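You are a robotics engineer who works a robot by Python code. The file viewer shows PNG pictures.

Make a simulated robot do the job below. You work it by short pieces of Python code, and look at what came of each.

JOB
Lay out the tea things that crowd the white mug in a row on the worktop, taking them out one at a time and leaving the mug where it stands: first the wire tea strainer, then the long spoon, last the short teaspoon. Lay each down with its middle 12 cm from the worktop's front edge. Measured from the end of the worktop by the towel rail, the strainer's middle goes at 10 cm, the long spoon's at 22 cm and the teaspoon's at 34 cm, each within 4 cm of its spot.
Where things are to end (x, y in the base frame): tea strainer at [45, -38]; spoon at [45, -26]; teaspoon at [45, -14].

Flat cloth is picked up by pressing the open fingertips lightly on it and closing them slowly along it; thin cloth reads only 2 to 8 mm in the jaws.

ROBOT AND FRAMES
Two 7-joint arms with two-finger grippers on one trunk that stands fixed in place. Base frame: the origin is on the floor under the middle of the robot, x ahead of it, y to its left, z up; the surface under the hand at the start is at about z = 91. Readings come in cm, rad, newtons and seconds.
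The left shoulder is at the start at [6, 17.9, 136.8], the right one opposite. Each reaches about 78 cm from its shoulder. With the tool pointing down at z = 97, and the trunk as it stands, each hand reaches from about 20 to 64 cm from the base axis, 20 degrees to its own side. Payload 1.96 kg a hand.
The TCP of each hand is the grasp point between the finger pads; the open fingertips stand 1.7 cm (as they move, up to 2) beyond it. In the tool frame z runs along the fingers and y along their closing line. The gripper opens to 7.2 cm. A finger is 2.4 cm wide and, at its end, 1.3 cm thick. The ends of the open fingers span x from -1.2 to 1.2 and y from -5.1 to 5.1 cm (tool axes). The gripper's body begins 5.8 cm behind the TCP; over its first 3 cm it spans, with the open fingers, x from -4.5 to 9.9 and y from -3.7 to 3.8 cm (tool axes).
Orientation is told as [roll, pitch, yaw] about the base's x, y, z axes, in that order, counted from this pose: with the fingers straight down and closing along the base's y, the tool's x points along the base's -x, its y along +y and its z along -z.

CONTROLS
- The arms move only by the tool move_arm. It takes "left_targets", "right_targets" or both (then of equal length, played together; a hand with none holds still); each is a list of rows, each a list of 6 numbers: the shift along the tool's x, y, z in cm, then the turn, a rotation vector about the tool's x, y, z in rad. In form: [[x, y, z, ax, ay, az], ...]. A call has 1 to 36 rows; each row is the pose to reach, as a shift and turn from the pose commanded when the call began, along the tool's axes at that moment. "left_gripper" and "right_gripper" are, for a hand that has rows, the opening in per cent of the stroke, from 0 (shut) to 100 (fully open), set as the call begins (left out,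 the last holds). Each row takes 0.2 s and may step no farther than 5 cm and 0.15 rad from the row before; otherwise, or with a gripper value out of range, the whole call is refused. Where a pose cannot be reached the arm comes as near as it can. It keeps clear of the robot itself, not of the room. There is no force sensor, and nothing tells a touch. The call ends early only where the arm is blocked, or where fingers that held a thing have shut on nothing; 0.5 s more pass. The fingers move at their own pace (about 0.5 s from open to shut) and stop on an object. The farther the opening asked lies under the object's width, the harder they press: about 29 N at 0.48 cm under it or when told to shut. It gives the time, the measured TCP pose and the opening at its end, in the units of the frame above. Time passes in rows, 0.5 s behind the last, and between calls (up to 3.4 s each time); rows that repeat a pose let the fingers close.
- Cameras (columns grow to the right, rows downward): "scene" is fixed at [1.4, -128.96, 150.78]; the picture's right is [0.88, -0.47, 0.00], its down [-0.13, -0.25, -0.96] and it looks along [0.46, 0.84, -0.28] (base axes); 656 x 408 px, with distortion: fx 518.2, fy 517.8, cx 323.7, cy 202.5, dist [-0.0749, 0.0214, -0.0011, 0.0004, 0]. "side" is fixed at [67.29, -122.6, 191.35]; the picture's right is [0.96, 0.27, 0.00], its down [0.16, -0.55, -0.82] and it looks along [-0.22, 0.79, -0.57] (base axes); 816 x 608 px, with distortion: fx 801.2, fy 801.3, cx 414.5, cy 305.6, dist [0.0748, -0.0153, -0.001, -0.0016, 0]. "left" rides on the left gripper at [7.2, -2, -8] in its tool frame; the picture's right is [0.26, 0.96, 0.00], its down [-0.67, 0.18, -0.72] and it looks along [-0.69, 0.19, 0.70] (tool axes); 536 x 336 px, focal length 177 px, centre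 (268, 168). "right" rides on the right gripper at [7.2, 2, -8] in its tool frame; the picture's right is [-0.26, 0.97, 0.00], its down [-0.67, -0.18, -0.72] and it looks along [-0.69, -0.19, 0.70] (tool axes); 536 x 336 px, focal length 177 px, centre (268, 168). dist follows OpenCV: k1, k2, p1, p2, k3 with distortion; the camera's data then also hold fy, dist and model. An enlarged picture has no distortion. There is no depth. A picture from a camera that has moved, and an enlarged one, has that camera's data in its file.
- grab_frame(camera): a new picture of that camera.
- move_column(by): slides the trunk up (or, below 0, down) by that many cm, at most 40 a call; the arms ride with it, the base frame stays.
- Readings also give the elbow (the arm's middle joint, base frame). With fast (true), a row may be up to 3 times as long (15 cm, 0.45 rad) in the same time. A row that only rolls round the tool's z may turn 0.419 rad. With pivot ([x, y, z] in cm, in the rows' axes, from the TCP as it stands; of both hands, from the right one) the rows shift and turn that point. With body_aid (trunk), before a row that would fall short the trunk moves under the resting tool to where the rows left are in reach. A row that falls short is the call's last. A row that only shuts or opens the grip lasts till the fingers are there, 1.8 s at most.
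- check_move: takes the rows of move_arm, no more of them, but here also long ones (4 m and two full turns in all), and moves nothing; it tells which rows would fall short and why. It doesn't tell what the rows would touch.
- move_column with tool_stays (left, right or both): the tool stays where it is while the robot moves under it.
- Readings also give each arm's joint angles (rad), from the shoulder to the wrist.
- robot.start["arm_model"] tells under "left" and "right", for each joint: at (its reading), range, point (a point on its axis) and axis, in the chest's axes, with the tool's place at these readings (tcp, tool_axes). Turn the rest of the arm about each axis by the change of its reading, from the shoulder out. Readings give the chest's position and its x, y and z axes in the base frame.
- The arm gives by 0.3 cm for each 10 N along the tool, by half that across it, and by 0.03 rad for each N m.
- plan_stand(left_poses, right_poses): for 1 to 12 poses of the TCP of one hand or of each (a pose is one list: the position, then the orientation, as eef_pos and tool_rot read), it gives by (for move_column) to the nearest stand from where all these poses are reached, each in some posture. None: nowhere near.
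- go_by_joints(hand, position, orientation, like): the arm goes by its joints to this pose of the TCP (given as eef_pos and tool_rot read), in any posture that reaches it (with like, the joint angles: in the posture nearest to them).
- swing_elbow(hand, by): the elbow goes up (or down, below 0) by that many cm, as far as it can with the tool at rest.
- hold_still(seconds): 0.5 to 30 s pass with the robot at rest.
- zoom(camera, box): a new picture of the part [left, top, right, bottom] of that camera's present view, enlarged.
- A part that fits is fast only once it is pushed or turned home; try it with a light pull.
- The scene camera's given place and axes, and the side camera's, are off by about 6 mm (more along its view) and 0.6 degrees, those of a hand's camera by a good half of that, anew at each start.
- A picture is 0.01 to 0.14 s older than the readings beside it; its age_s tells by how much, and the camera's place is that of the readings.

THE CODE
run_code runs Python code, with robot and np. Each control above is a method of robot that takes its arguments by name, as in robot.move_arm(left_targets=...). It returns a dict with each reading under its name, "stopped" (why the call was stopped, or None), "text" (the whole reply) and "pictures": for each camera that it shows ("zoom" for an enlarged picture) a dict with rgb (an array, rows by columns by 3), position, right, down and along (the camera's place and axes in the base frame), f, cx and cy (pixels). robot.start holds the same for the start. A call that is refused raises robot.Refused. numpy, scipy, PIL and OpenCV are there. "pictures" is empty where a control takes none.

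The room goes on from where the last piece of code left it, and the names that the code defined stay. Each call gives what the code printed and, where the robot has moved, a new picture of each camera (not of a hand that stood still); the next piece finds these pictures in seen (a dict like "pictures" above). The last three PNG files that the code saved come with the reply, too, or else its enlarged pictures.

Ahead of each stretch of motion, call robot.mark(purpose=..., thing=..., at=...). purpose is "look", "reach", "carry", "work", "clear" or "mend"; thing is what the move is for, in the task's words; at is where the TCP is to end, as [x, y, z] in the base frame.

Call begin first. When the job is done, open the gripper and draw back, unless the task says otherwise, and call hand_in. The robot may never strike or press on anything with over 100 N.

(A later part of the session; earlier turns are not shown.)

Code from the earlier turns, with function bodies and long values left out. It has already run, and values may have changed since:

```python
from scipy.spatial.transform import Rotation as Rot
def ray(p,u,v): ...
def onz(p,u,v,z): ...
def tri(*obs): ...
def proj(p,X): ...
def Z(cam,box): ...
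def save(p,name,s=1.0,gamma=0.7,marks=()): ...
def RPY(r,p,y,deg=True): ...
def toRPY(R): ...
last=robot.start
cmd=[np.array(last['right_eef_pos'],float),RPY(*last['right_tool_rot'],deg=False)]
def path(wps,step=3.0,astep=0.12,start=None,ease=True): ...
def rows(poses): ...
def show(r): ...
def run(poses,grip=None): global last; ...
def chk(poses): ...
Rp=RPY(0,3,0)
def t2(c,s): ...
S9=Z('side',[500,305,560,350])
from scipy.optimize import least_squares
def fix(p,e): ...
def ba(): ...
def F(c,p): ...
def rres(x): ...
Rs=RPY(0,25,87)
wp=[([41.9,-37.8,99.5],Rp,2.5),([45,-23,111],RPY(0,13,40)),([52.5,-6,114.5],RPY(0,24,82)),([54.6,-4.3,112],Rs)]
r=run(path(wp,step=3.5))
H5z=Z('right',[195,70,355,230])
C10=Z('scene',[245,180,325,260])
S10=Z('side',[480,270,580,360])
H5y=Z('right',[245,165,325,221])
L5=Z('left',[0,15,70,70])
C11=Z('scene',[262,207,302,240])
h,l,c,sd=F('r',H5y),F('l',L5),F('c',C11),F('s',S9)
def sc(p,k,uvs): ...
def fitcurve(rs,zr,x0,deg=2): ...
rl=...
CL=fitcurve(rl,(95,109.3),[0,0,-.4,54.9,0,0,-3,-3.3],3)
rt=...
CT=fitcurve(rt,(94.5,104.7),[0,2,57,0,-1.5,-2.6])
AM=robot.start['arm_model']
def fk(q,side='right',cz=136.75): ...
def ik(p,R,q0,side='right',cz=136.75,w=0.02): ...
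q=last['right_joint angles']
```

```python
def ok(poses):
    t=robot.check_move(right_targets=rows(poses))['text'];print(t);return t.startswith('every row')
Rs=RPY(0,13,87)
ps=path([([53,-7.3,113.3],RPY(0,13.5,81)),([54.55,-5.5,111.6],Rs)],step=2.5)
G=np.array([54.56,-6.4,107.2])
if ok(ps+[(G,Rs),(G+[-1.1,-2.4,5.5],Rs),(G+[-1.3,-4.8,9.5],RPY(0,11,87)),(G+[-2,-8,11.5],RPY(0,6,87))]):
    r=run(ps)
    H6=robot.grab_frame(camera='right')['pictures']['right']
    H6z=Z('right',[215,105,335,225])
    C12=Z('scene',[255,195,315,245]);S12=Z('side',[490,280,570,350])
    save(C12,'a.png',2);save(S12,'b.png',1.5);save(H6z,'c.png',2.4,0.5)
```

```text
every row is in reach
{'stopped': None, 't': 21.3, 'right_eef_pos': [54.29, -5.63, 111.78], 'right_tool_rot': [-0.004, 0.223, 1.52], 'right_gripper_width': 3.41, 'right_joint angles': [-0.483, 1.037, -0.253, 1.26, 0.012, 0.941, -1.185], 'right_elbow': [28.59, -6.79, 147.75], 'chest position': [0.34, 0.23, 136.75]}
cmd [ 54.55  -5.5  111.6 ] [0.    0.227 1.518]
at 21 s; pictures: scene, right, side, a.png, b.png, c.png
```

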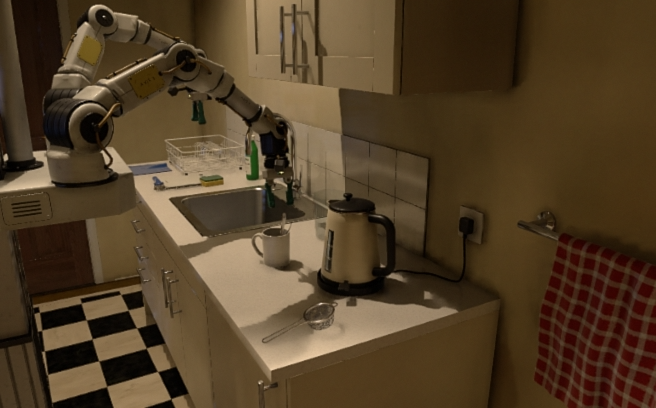

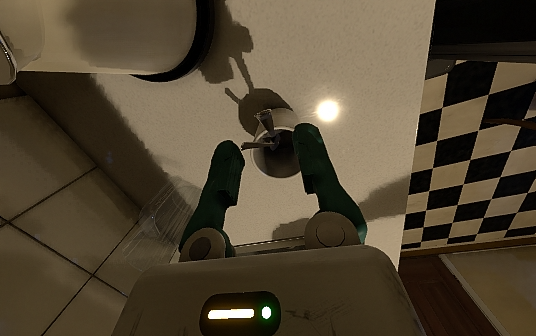

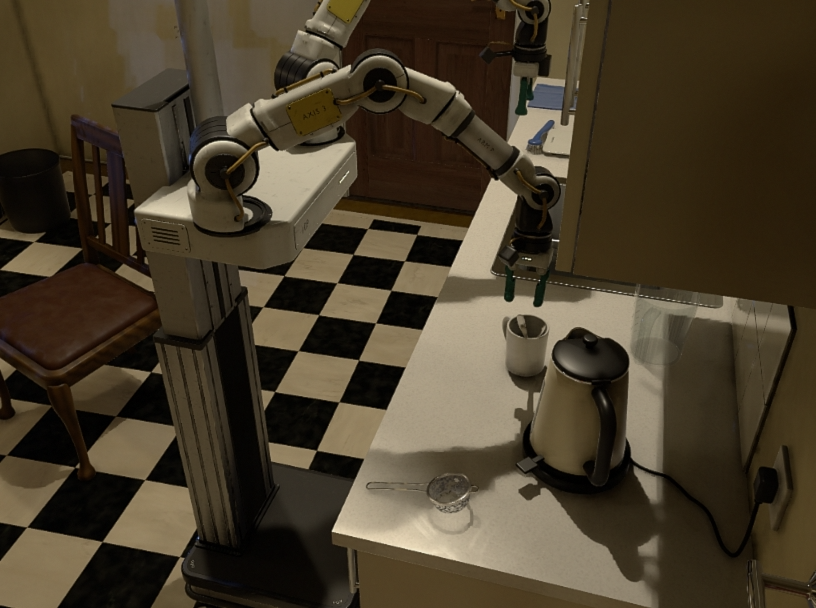

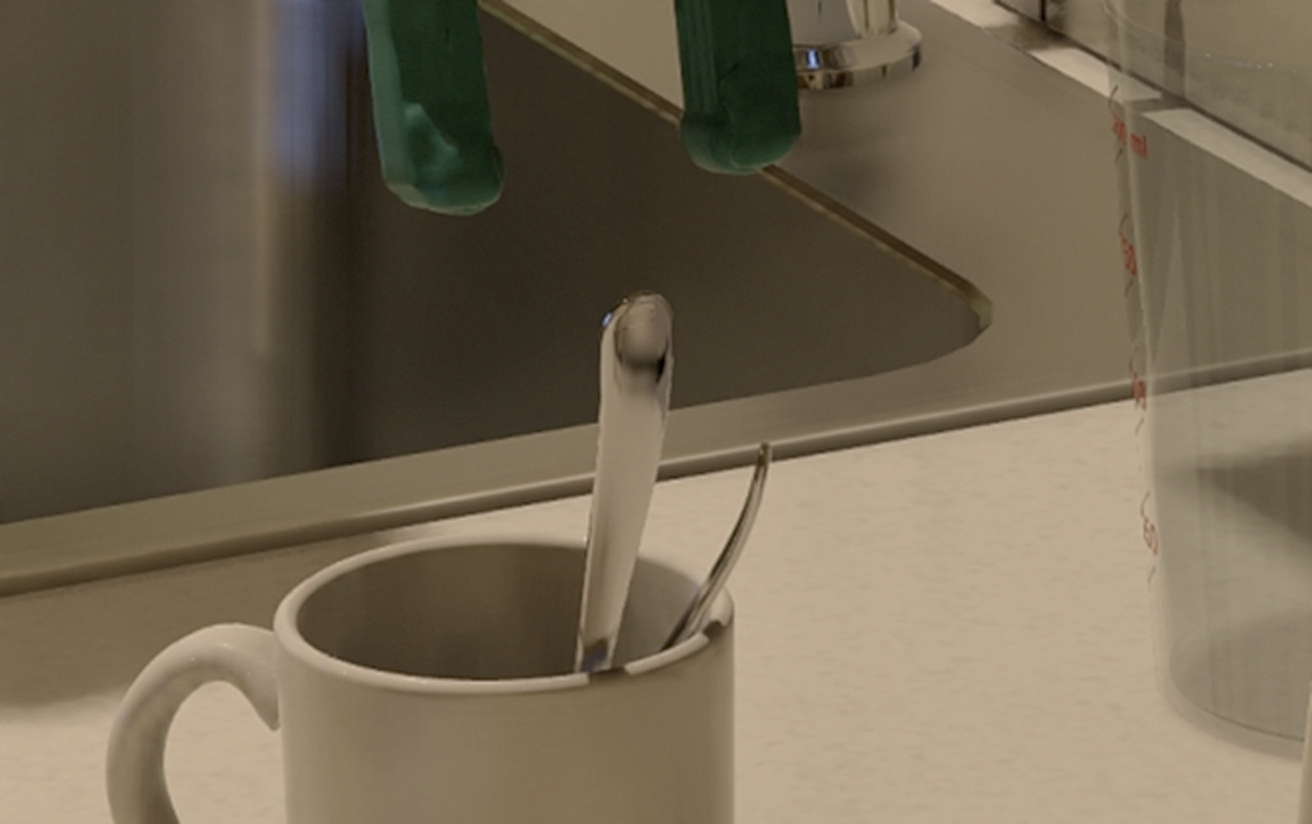

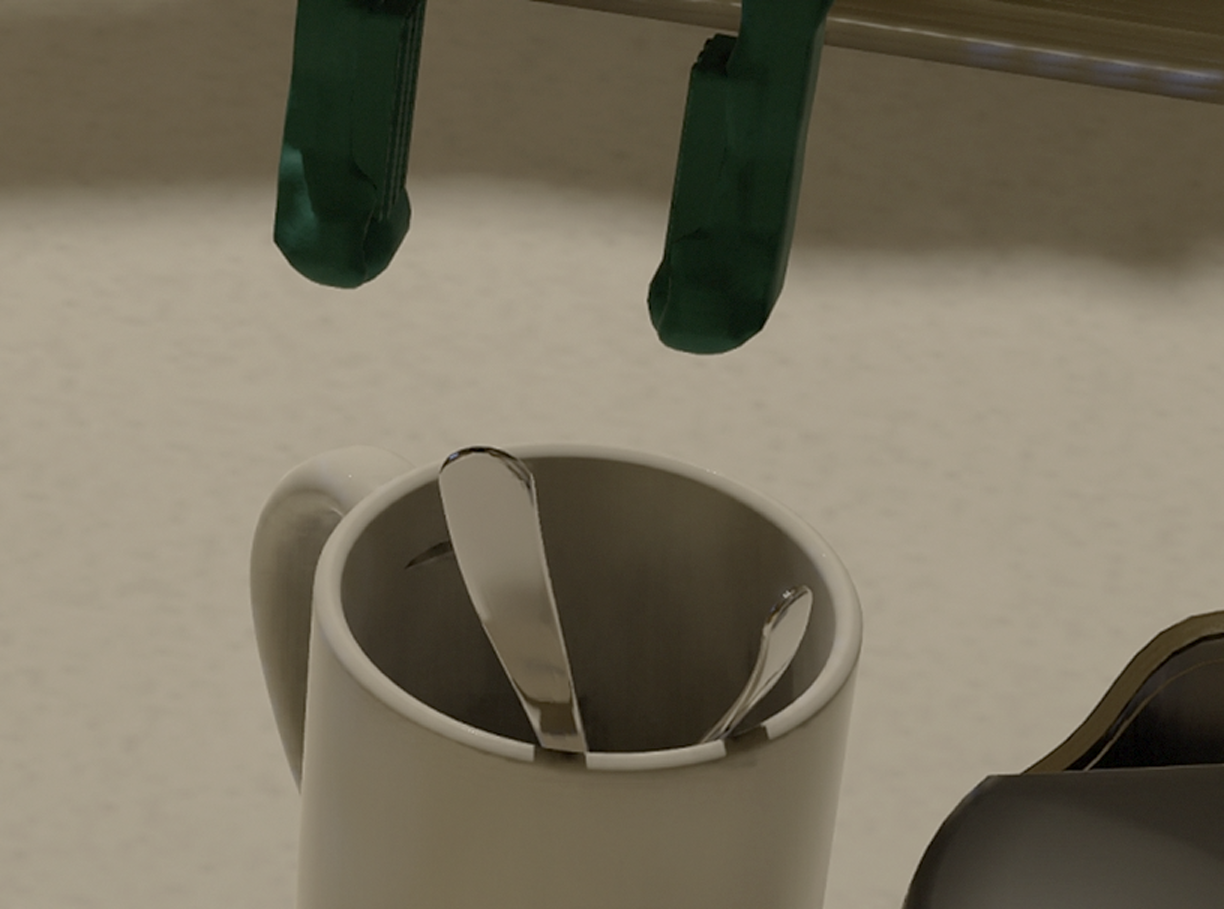

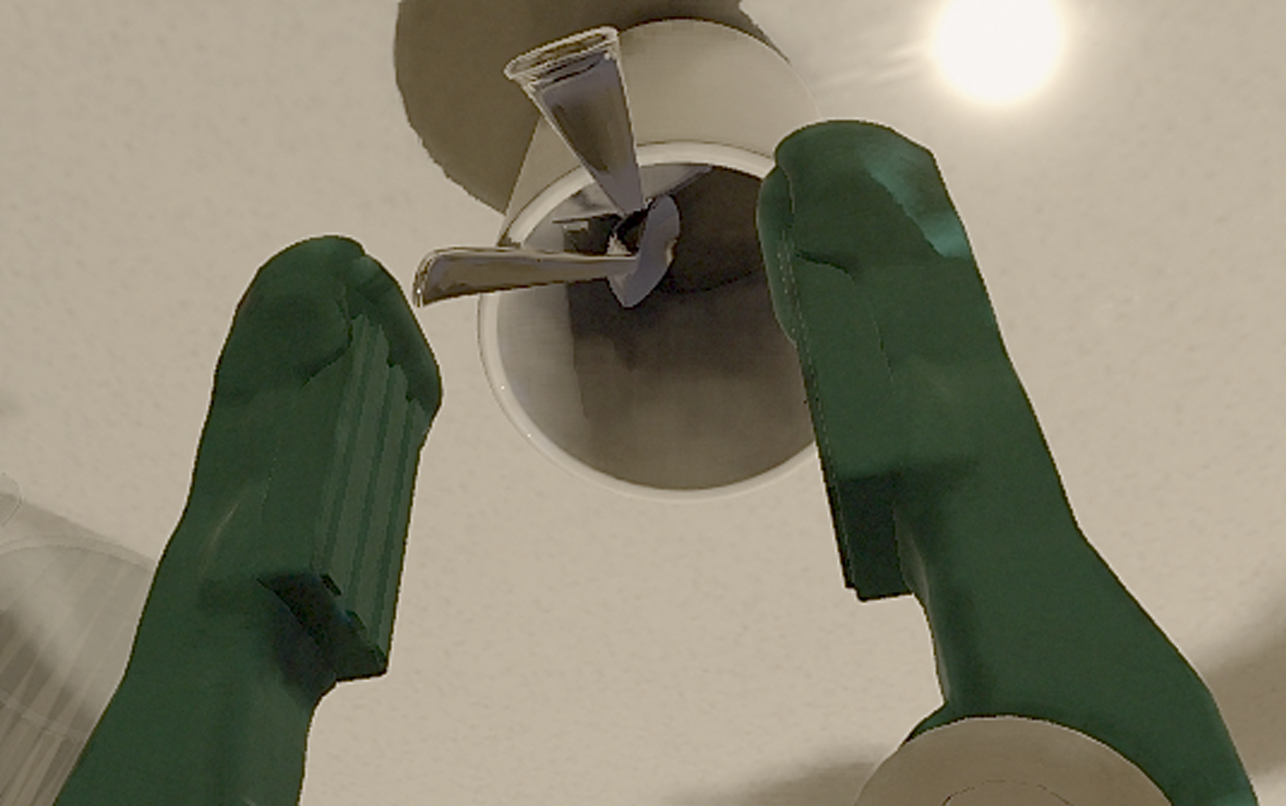

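```python
h6=F('r',H6z)
CL=fitcurve(rl+sc(h6,2.4,[(562,53),(585,108),(607,155),(628,205)]),(97,109.3),[0,0,-.4,54.9,0,0,-3,-3.3],3);print(CL[::32].round(2))
CT=fitcurve(rt+sc(h6,2.4,[(422,278),(500,270),(600,266)]),(94.5,104.7),[0,2,57,0,-1.5,-2.6]);print(CT[::39].round(2))
print('tea neck',tri((h6,632/2.4,265/2.4),(h,690/2.4,372/2.4)),'long neck',tri((h6,632/2.4,212/2.4),(h,650/2.4,318/2.4),(l,520/2.4,345/2.4)))
a=CL[370]-CL[250];a/=np.linalg.norm(a)
n=np.cross(ray(h6,506/2.4,73/2.4)[1],ray(h6,617/2.4,33/2.4)[1]);w=np.cross(n,a);w/=np.linalg.norm(w)
print('axis',a,'w',w,'tool y',Rs[:,1])
print(onz(h6,506/2.4,73/2.4,108),onz(h6,617/2.4,33/2.4,108))
H6y=Z('right',[250,122,300,166]);save(H6y,'a.png',2.4,0.4)
save(h6,'b.png',2.4,0.5,marks=list(CL[::32])+list(CT[::39]))
```

```text
[-0.11 -0.06 -0.15 -0.1   0.    0.2   0.17  0.07  0.01  0.11  0.05  0.04
  0.01  0.06  0.18 -0.09 -0.09 -0.1  -0.11 -0.08 -0.06 -0.05 -0.05 -0.25]
[[ 54.78   0.32  97.  ]
 [ 55.    -0.64  97.99]
 [ 55.13  -1.54  98.97]
 [ 55.19  -2.39  99.96]
 [ 55.19  -3.19 100.95]
 [ 55.14  -3.93 101.93]
 [ 55.05  -4.62 102.92]
 [ 54.93  -5.27 103.91]
 [ 54.79  -5.86 104.89]
 [ 54.64  -6.4  105.88]
 [ 54.5   -6.9  106.86]
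 [ 54.36  -7.35 107.85]
 [ 54.25  -7.76 108.84]]
[ 0.01 -0.09 -0.12 -0.05  0.09  0.16  0.18  0.17  0.14 -0.07  0.08  0.12
  0.14  0.14  0.11 -0.04  0.03  0.03  0.03 -0.11 -0.24 -0.14]
[[ 53.43   2.89  94.5 ]
 [ 54.27   1.94  95.5 ]
 [ 55.02   1.05  96.49]
 [ 55.7    0.22  97.49]
 [ 56.29  -0.55  98.49]
 [ 56.81  -1.26  99.48]
 [ 57.24  -1.9  100.48]
 [ 57.6   -2.48 101.48]
 [ 57.88  -3.   102.48]
 [ 58.07  -3.46 103.47]
 [ 58.19  -3.86 104.47]]
tea neck (array([56.2 ,  0.29, 96.98]), [0.04, 0.04]) long neck (array([55.45, -1.49, 98.43]), [0.15, 0.11, 0.26])
axis [-0.12577146 -0.44059112  0.88885376] w [0.98847373 0.02045109 0.15000483] tool y [-9.98629535e-01  5.23359562e-02  1.38777878e-17]
[ 55.07480354  -7.33402737 108.        ] [ 53.73916248  -7.41029448 108.        ]
at 21 s; pictures: a.png, b.png
```

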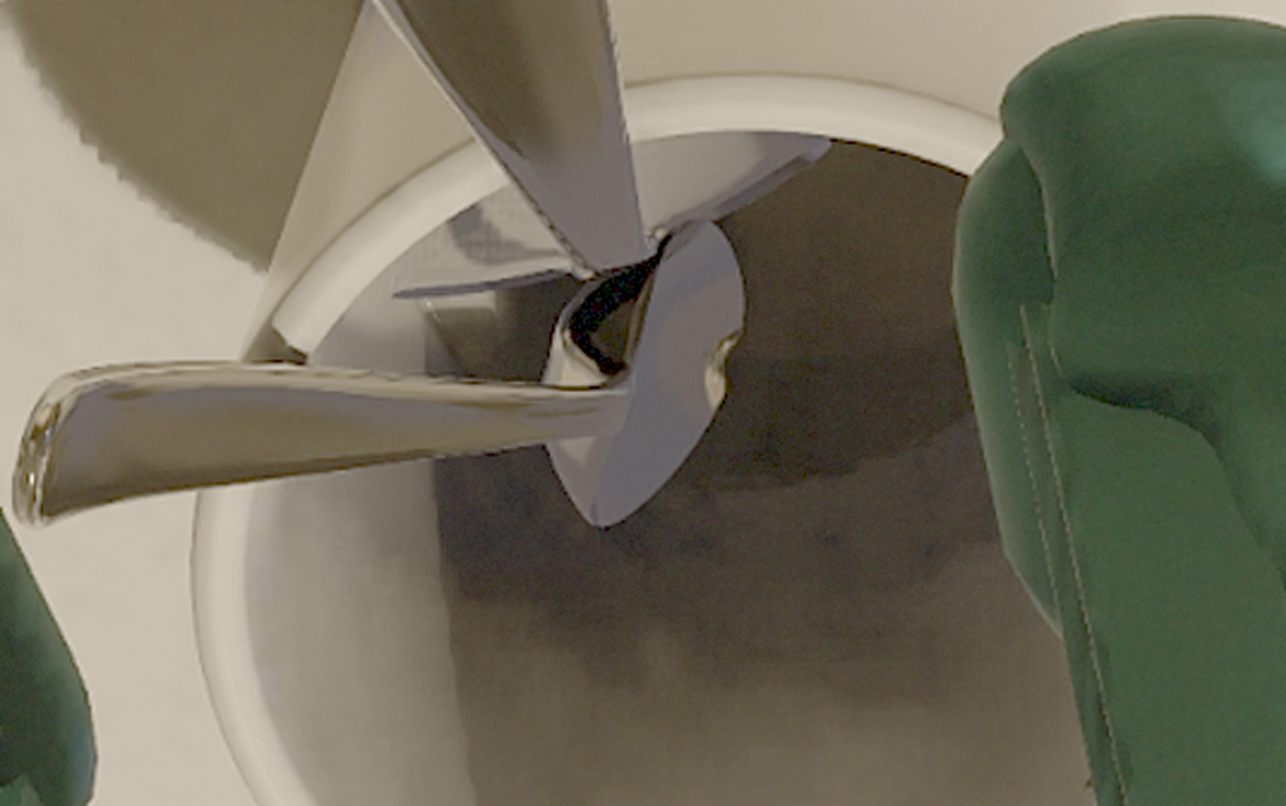

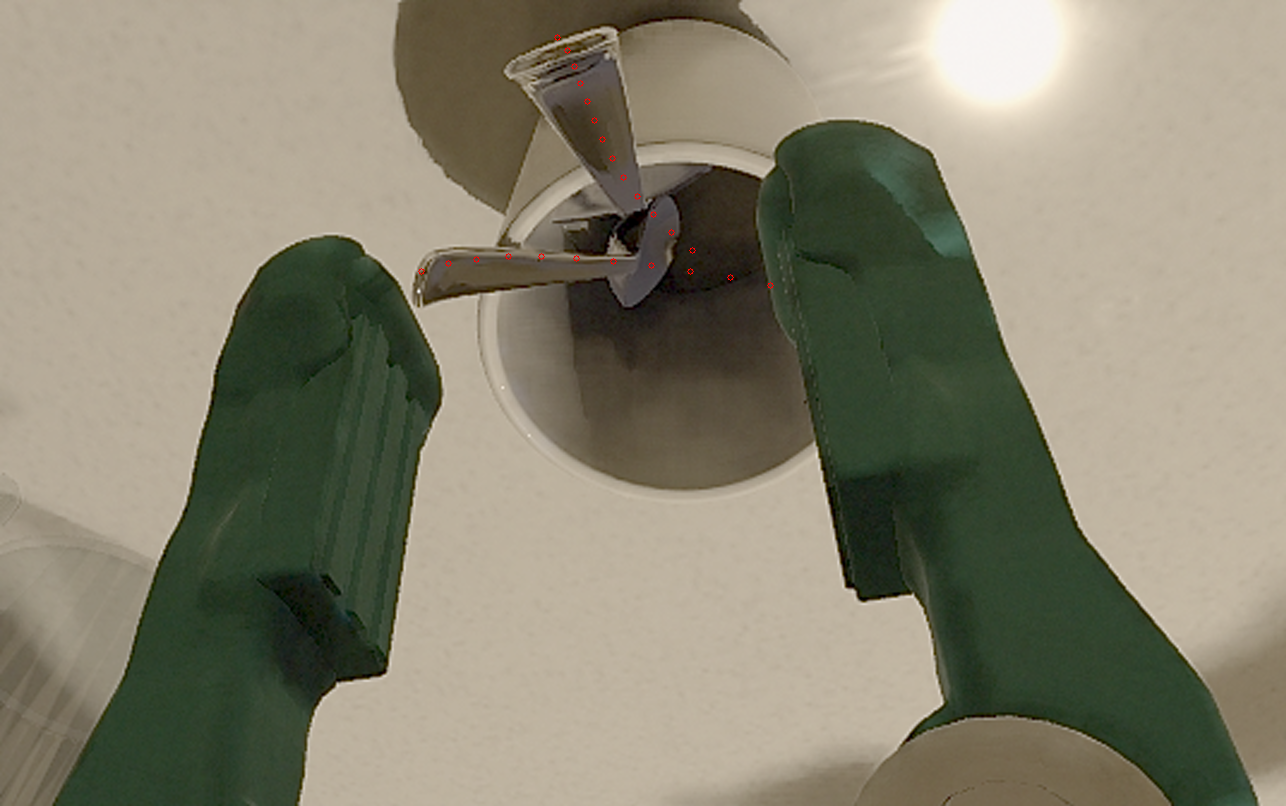

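```python
def frame(y,z):
    y=np.array(y,float);y/=np.linalg.norm(y);z=np.array(z,float);z-=y*(y@z);z/=np.linalg.norm(z);return np.c_[np.cross(y,z),y,z]
hy=F('r',H6y)
print([onz(hy,u/2.4,v/2.4,95.3).round(2) for u,v in [(393,296),(830,143),(705,220),(603,526)]],tri((hy,603/2.4,526/2.4),(h,300,175)))
Rl=frame([-0.99,-0.03,-0.135],[0,-np.sin(np.radians(21)),-np.cos(np.radians(21))])
G=np.array([54.6,-6.62,106.3])-0.85*Rl[:,2]+[0.2,0.05,-0.1]
print(G,toRPY(Rl))
lift=[(G+d,Rl) for d in np.array([[-0.8,-1.0,1.5],[-1.0,-1.4,3.5],[-1.0,-1.6,5.5],[-1.2,-2.8,9.5],[-1.6,-3.6,11.3]])]
ps=path([(G,Rl)],step=1.8,astep=0.08)
if ok(ps+lift):
    r=run(ps,40)
    H7z=Z('right',[215,95,335,215])
    C13=Z('scene',[255,195,315,245]);S13=Z('side',[490,280,570,350])
    save(C13,'a.png',2);save(S13,'b.png',1.5);save(H7z,'c.png',2.4,0.5)
```

```text
[array([57.99, -0.47, 95.3 ]), array([54.01, -0.79, 95.3 ]), array([55.2 , -0.41, 95.3 ]), array([56.86,  2.17, 95.3 ])] (array([56.8 ,  1.85, 95.77]), [0.08, 0.08])
[ 54.6837128   -6.26601855 106.98522135] [-0.14516544  0.3664379   1.54875783]
every row is in reach
{'stopped': None, 't': 22.5, 'right_eef_pos': [54.33, -6.41, 107.15], 'right_tool_rot': [-0.143, 0.366, 1.557], 'right_gripper_width': 2.82, 'right_joint angles': [-0.613, 1.136, -0.356, 1.323, -0.101, 0.742, -1.054], 'right_elbow': [27.92, -3.9, 145.21], 'chest position': [0.27, 0.16, 136.83]}
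cmd [ 54.68  -6.27 106.99] [-0.145  0.366  1.549]
at 23 s; pictures: scene, right, side, a.png, b.png, c.png
```

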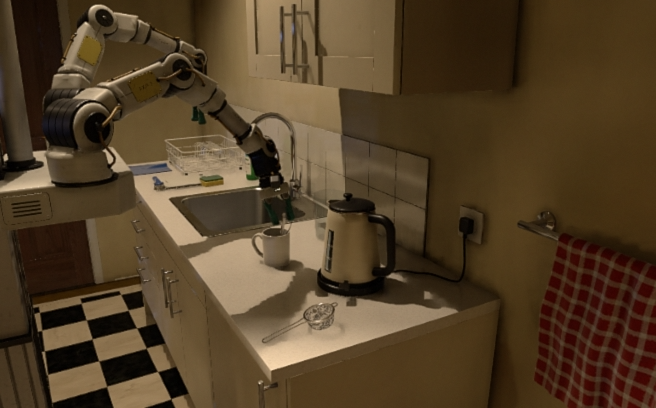

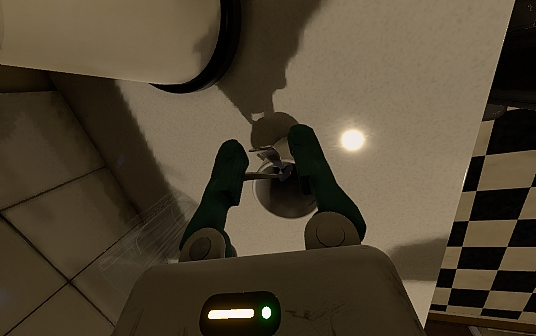

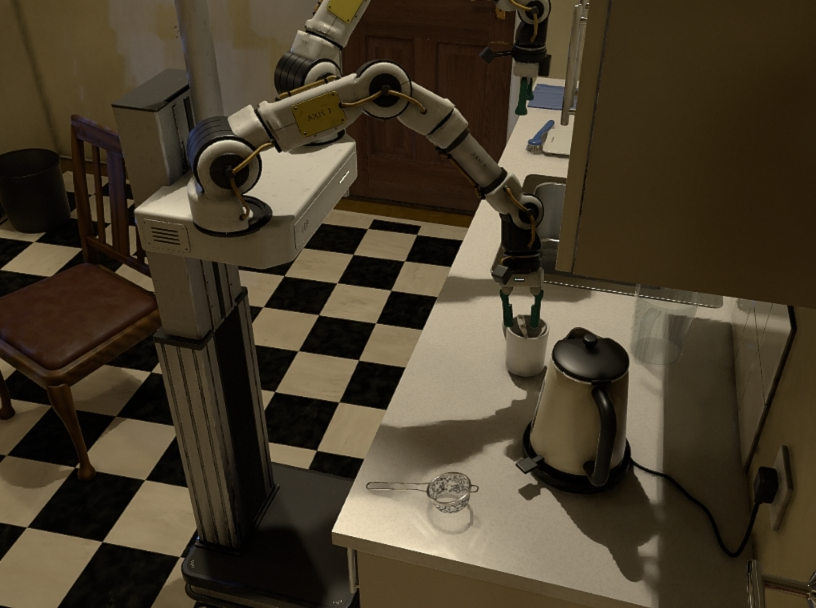

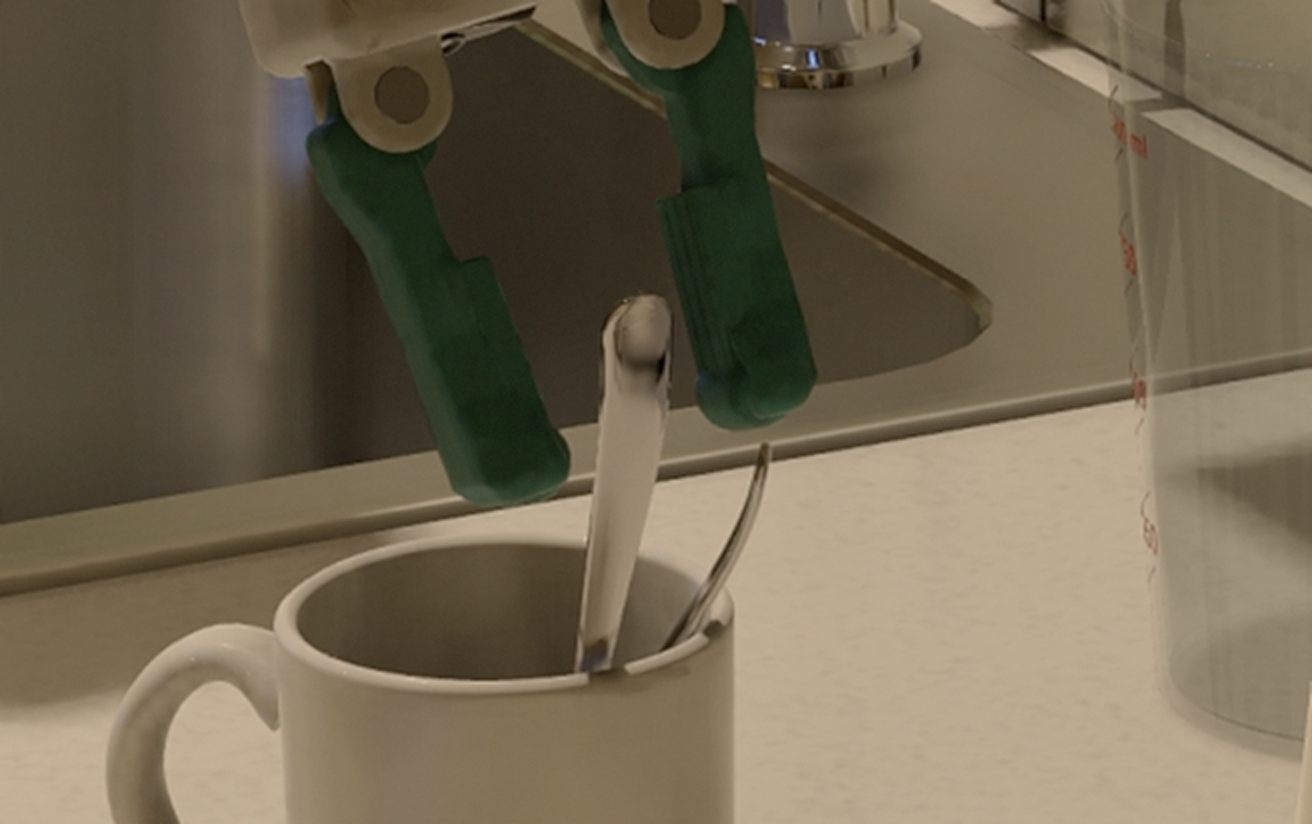

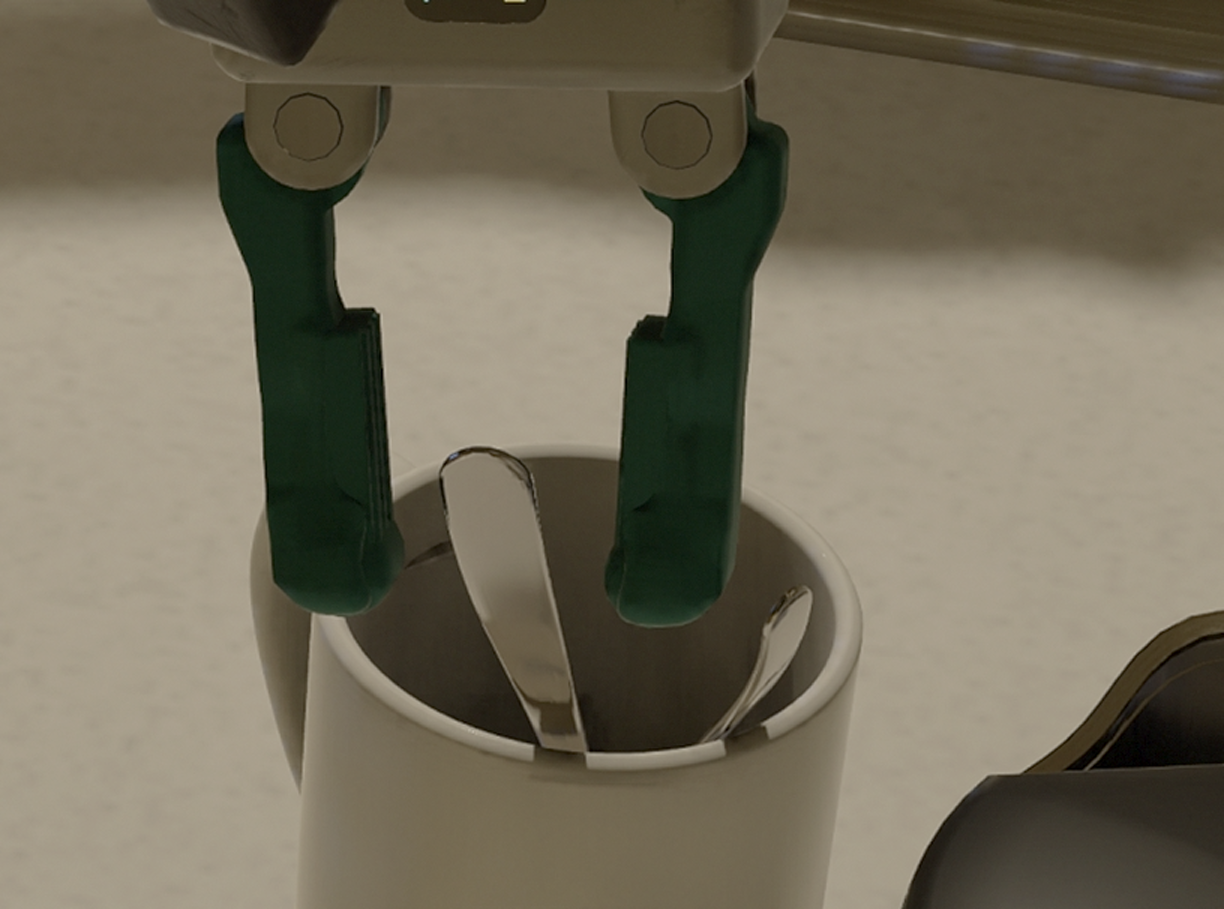

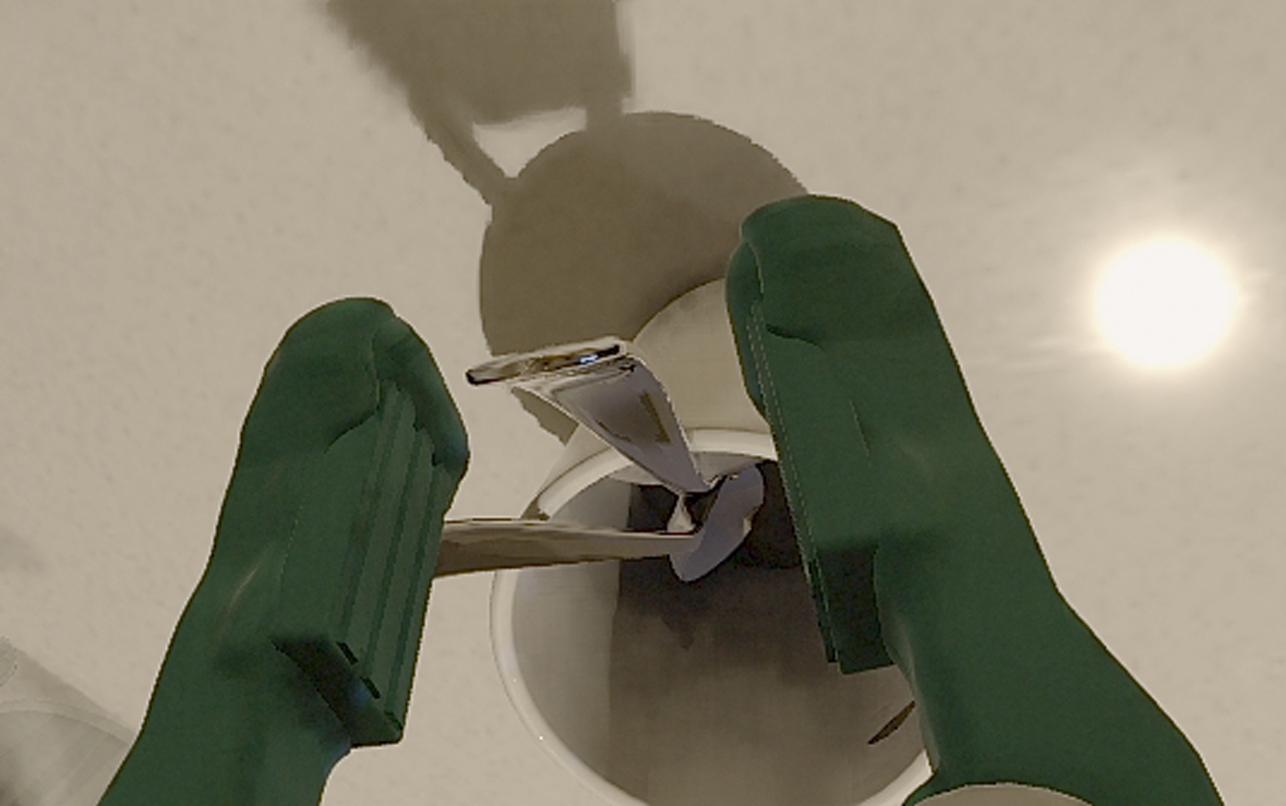

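```python
r=run([tuple(cmd)],0)
H8z=Z('right',[215,95,335,215])
C14=Z('scene',[255,195,315,245]);S14=Z('side',[490,280,570,350])
save(C14,'a.png',1.5);save(S14,'b.png',1.2);save(H8z,'c.png',2.4,0.5)
```

```text
{'stopped': None, 't': 23.5, 'right_eef_pos': [54.29, -6.43, 107.16], 'right_tool_rot': [-0.148, 0.369, 1.557], 'right_gripper_width': 1.18, 'right_joint angles': [-0.616, 1.134, -0.358, 1.33, -0.103, 0.735, -1.051], 'right_elbow': [27.64, -3.9, 145.3], 'chest position': [0.27, 0.15, 136.83]}
cmd [ 54.68  -6.27 106.99] [-0.145  0.366  1.549]
at 23 s; pictures: scene, right, side, a.png, b.png, c.png
```

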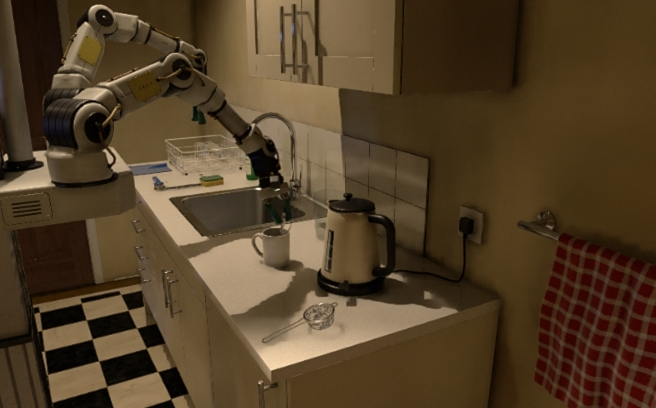

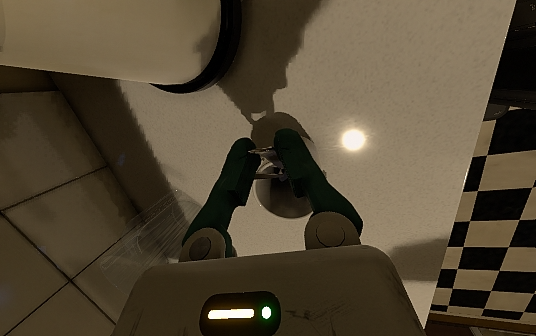

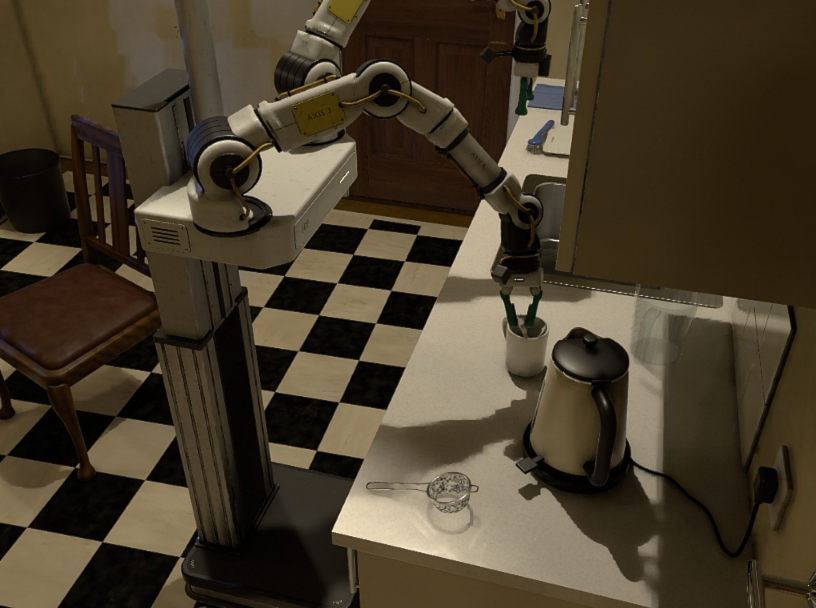

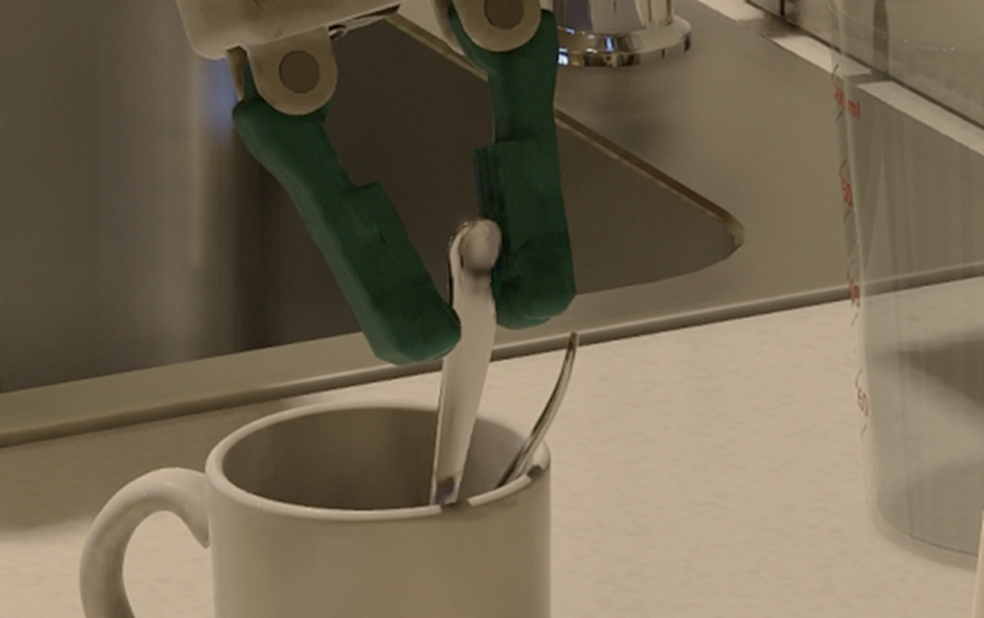

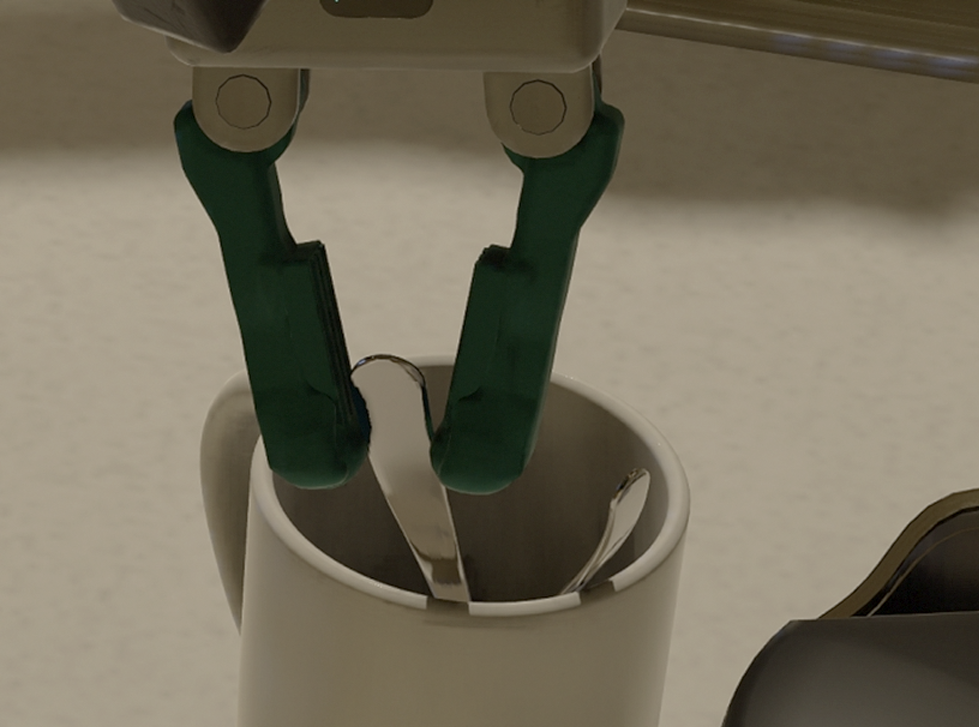

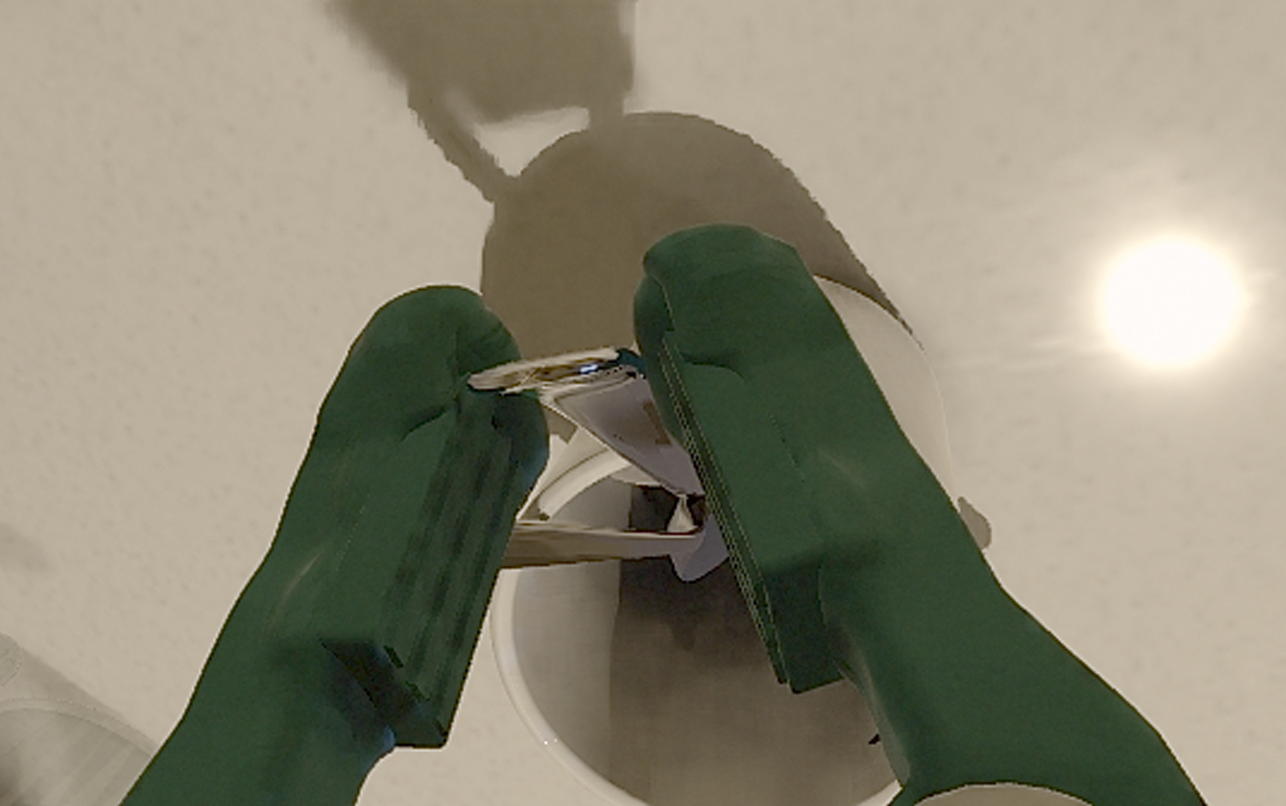

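```python
TG=(np.array(last['right_eef_pos']),RPY(*last['right_tool_rot'],deg=False))
robot.mark(purpose='carry',thing='long spoon',at=[38,-26,93.4])
ps=path([(G+d,Rl,st) for d,st in zip(np.array([[-0.8,-1.0,1.4],[-1.55,-1.1,3.5],[-1.7,-1.1,5.5],[-1.9,-2.1,9.5],[-2.6,-3.2,11.8]]),[0.9,1.0,1.2,1.5,1.8])])
if ok(ps):
    r=run(ps)
    H9z=Z('right',[215,110,335,230])
    C15=Z('scene',[245,170,325,260]);S15=Z('side',[480,250,580,360])
    save(C15,'a.png',2);save(S15,'b.png',1.5);save(H9z,'c.png',2.4,0.5)
```

```text
every row is in reach
{'stopped': 'stopped in row 8 (right hand): the held thing left the tool; the commanded pose is now the measured one', 't': 25.2, 'right_eef_pos': [52.56, -7.65, 112.88], 'right_tool_rot': [-0.148, 0.367, 1.556], 'right_gripper_width': 0.0, 'right_joint angles': [-0.642, 0.927, -0.38, 1.52, -0.133, 0.744, -1.079], 'right_elbow': [25.5, -4.85, 150.28], 'chest position': [0.23, 0.15, 136.83]}
t: 25.2
left_eef_pos: [45.48, 39.35, 129.46]
left_tool_rot: [-0.001, 0.001, 0.001]
left_gripper_width: 7.21
left_joint angles: [1.051, 0.572, 0.738, 1.576, 2.731, -1.154, 2.918]
left_elbow: [16.38, 31.23, 158.01]
right_eef_pos: [52.56, -7.65, 112.88]
right_tool_rot: [-0.148, 0.367, 1.556]
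right_gripper_width: 0.0
right_joint angles: [-0.642, 0.927, -0.38, 1.52, -0.133, 0.744, -1.079]
right_elbow: [25.5, -4.85, 150.28]
right joints allow a turn about the tool's z of: [4.712, -2.269]
trunk travel left (down, up): [-91.3, 7.7]
chest position: [0.23, 0.15, 136.83]
chest axes: [[1.0, 0.0, -0.002], [0.0, 1.0, -0.0013], [0.002, 0.0013, 1.0]]
stopped in row 8 (right hand): the held thing left the tool; the commanded pose is now the measured one
cmd [ 52.08  -9.47 118.79] [-0.145  0.366  1.549]
at 25 s; pictures: scene, right, side, a.png, b.png, c.png
```

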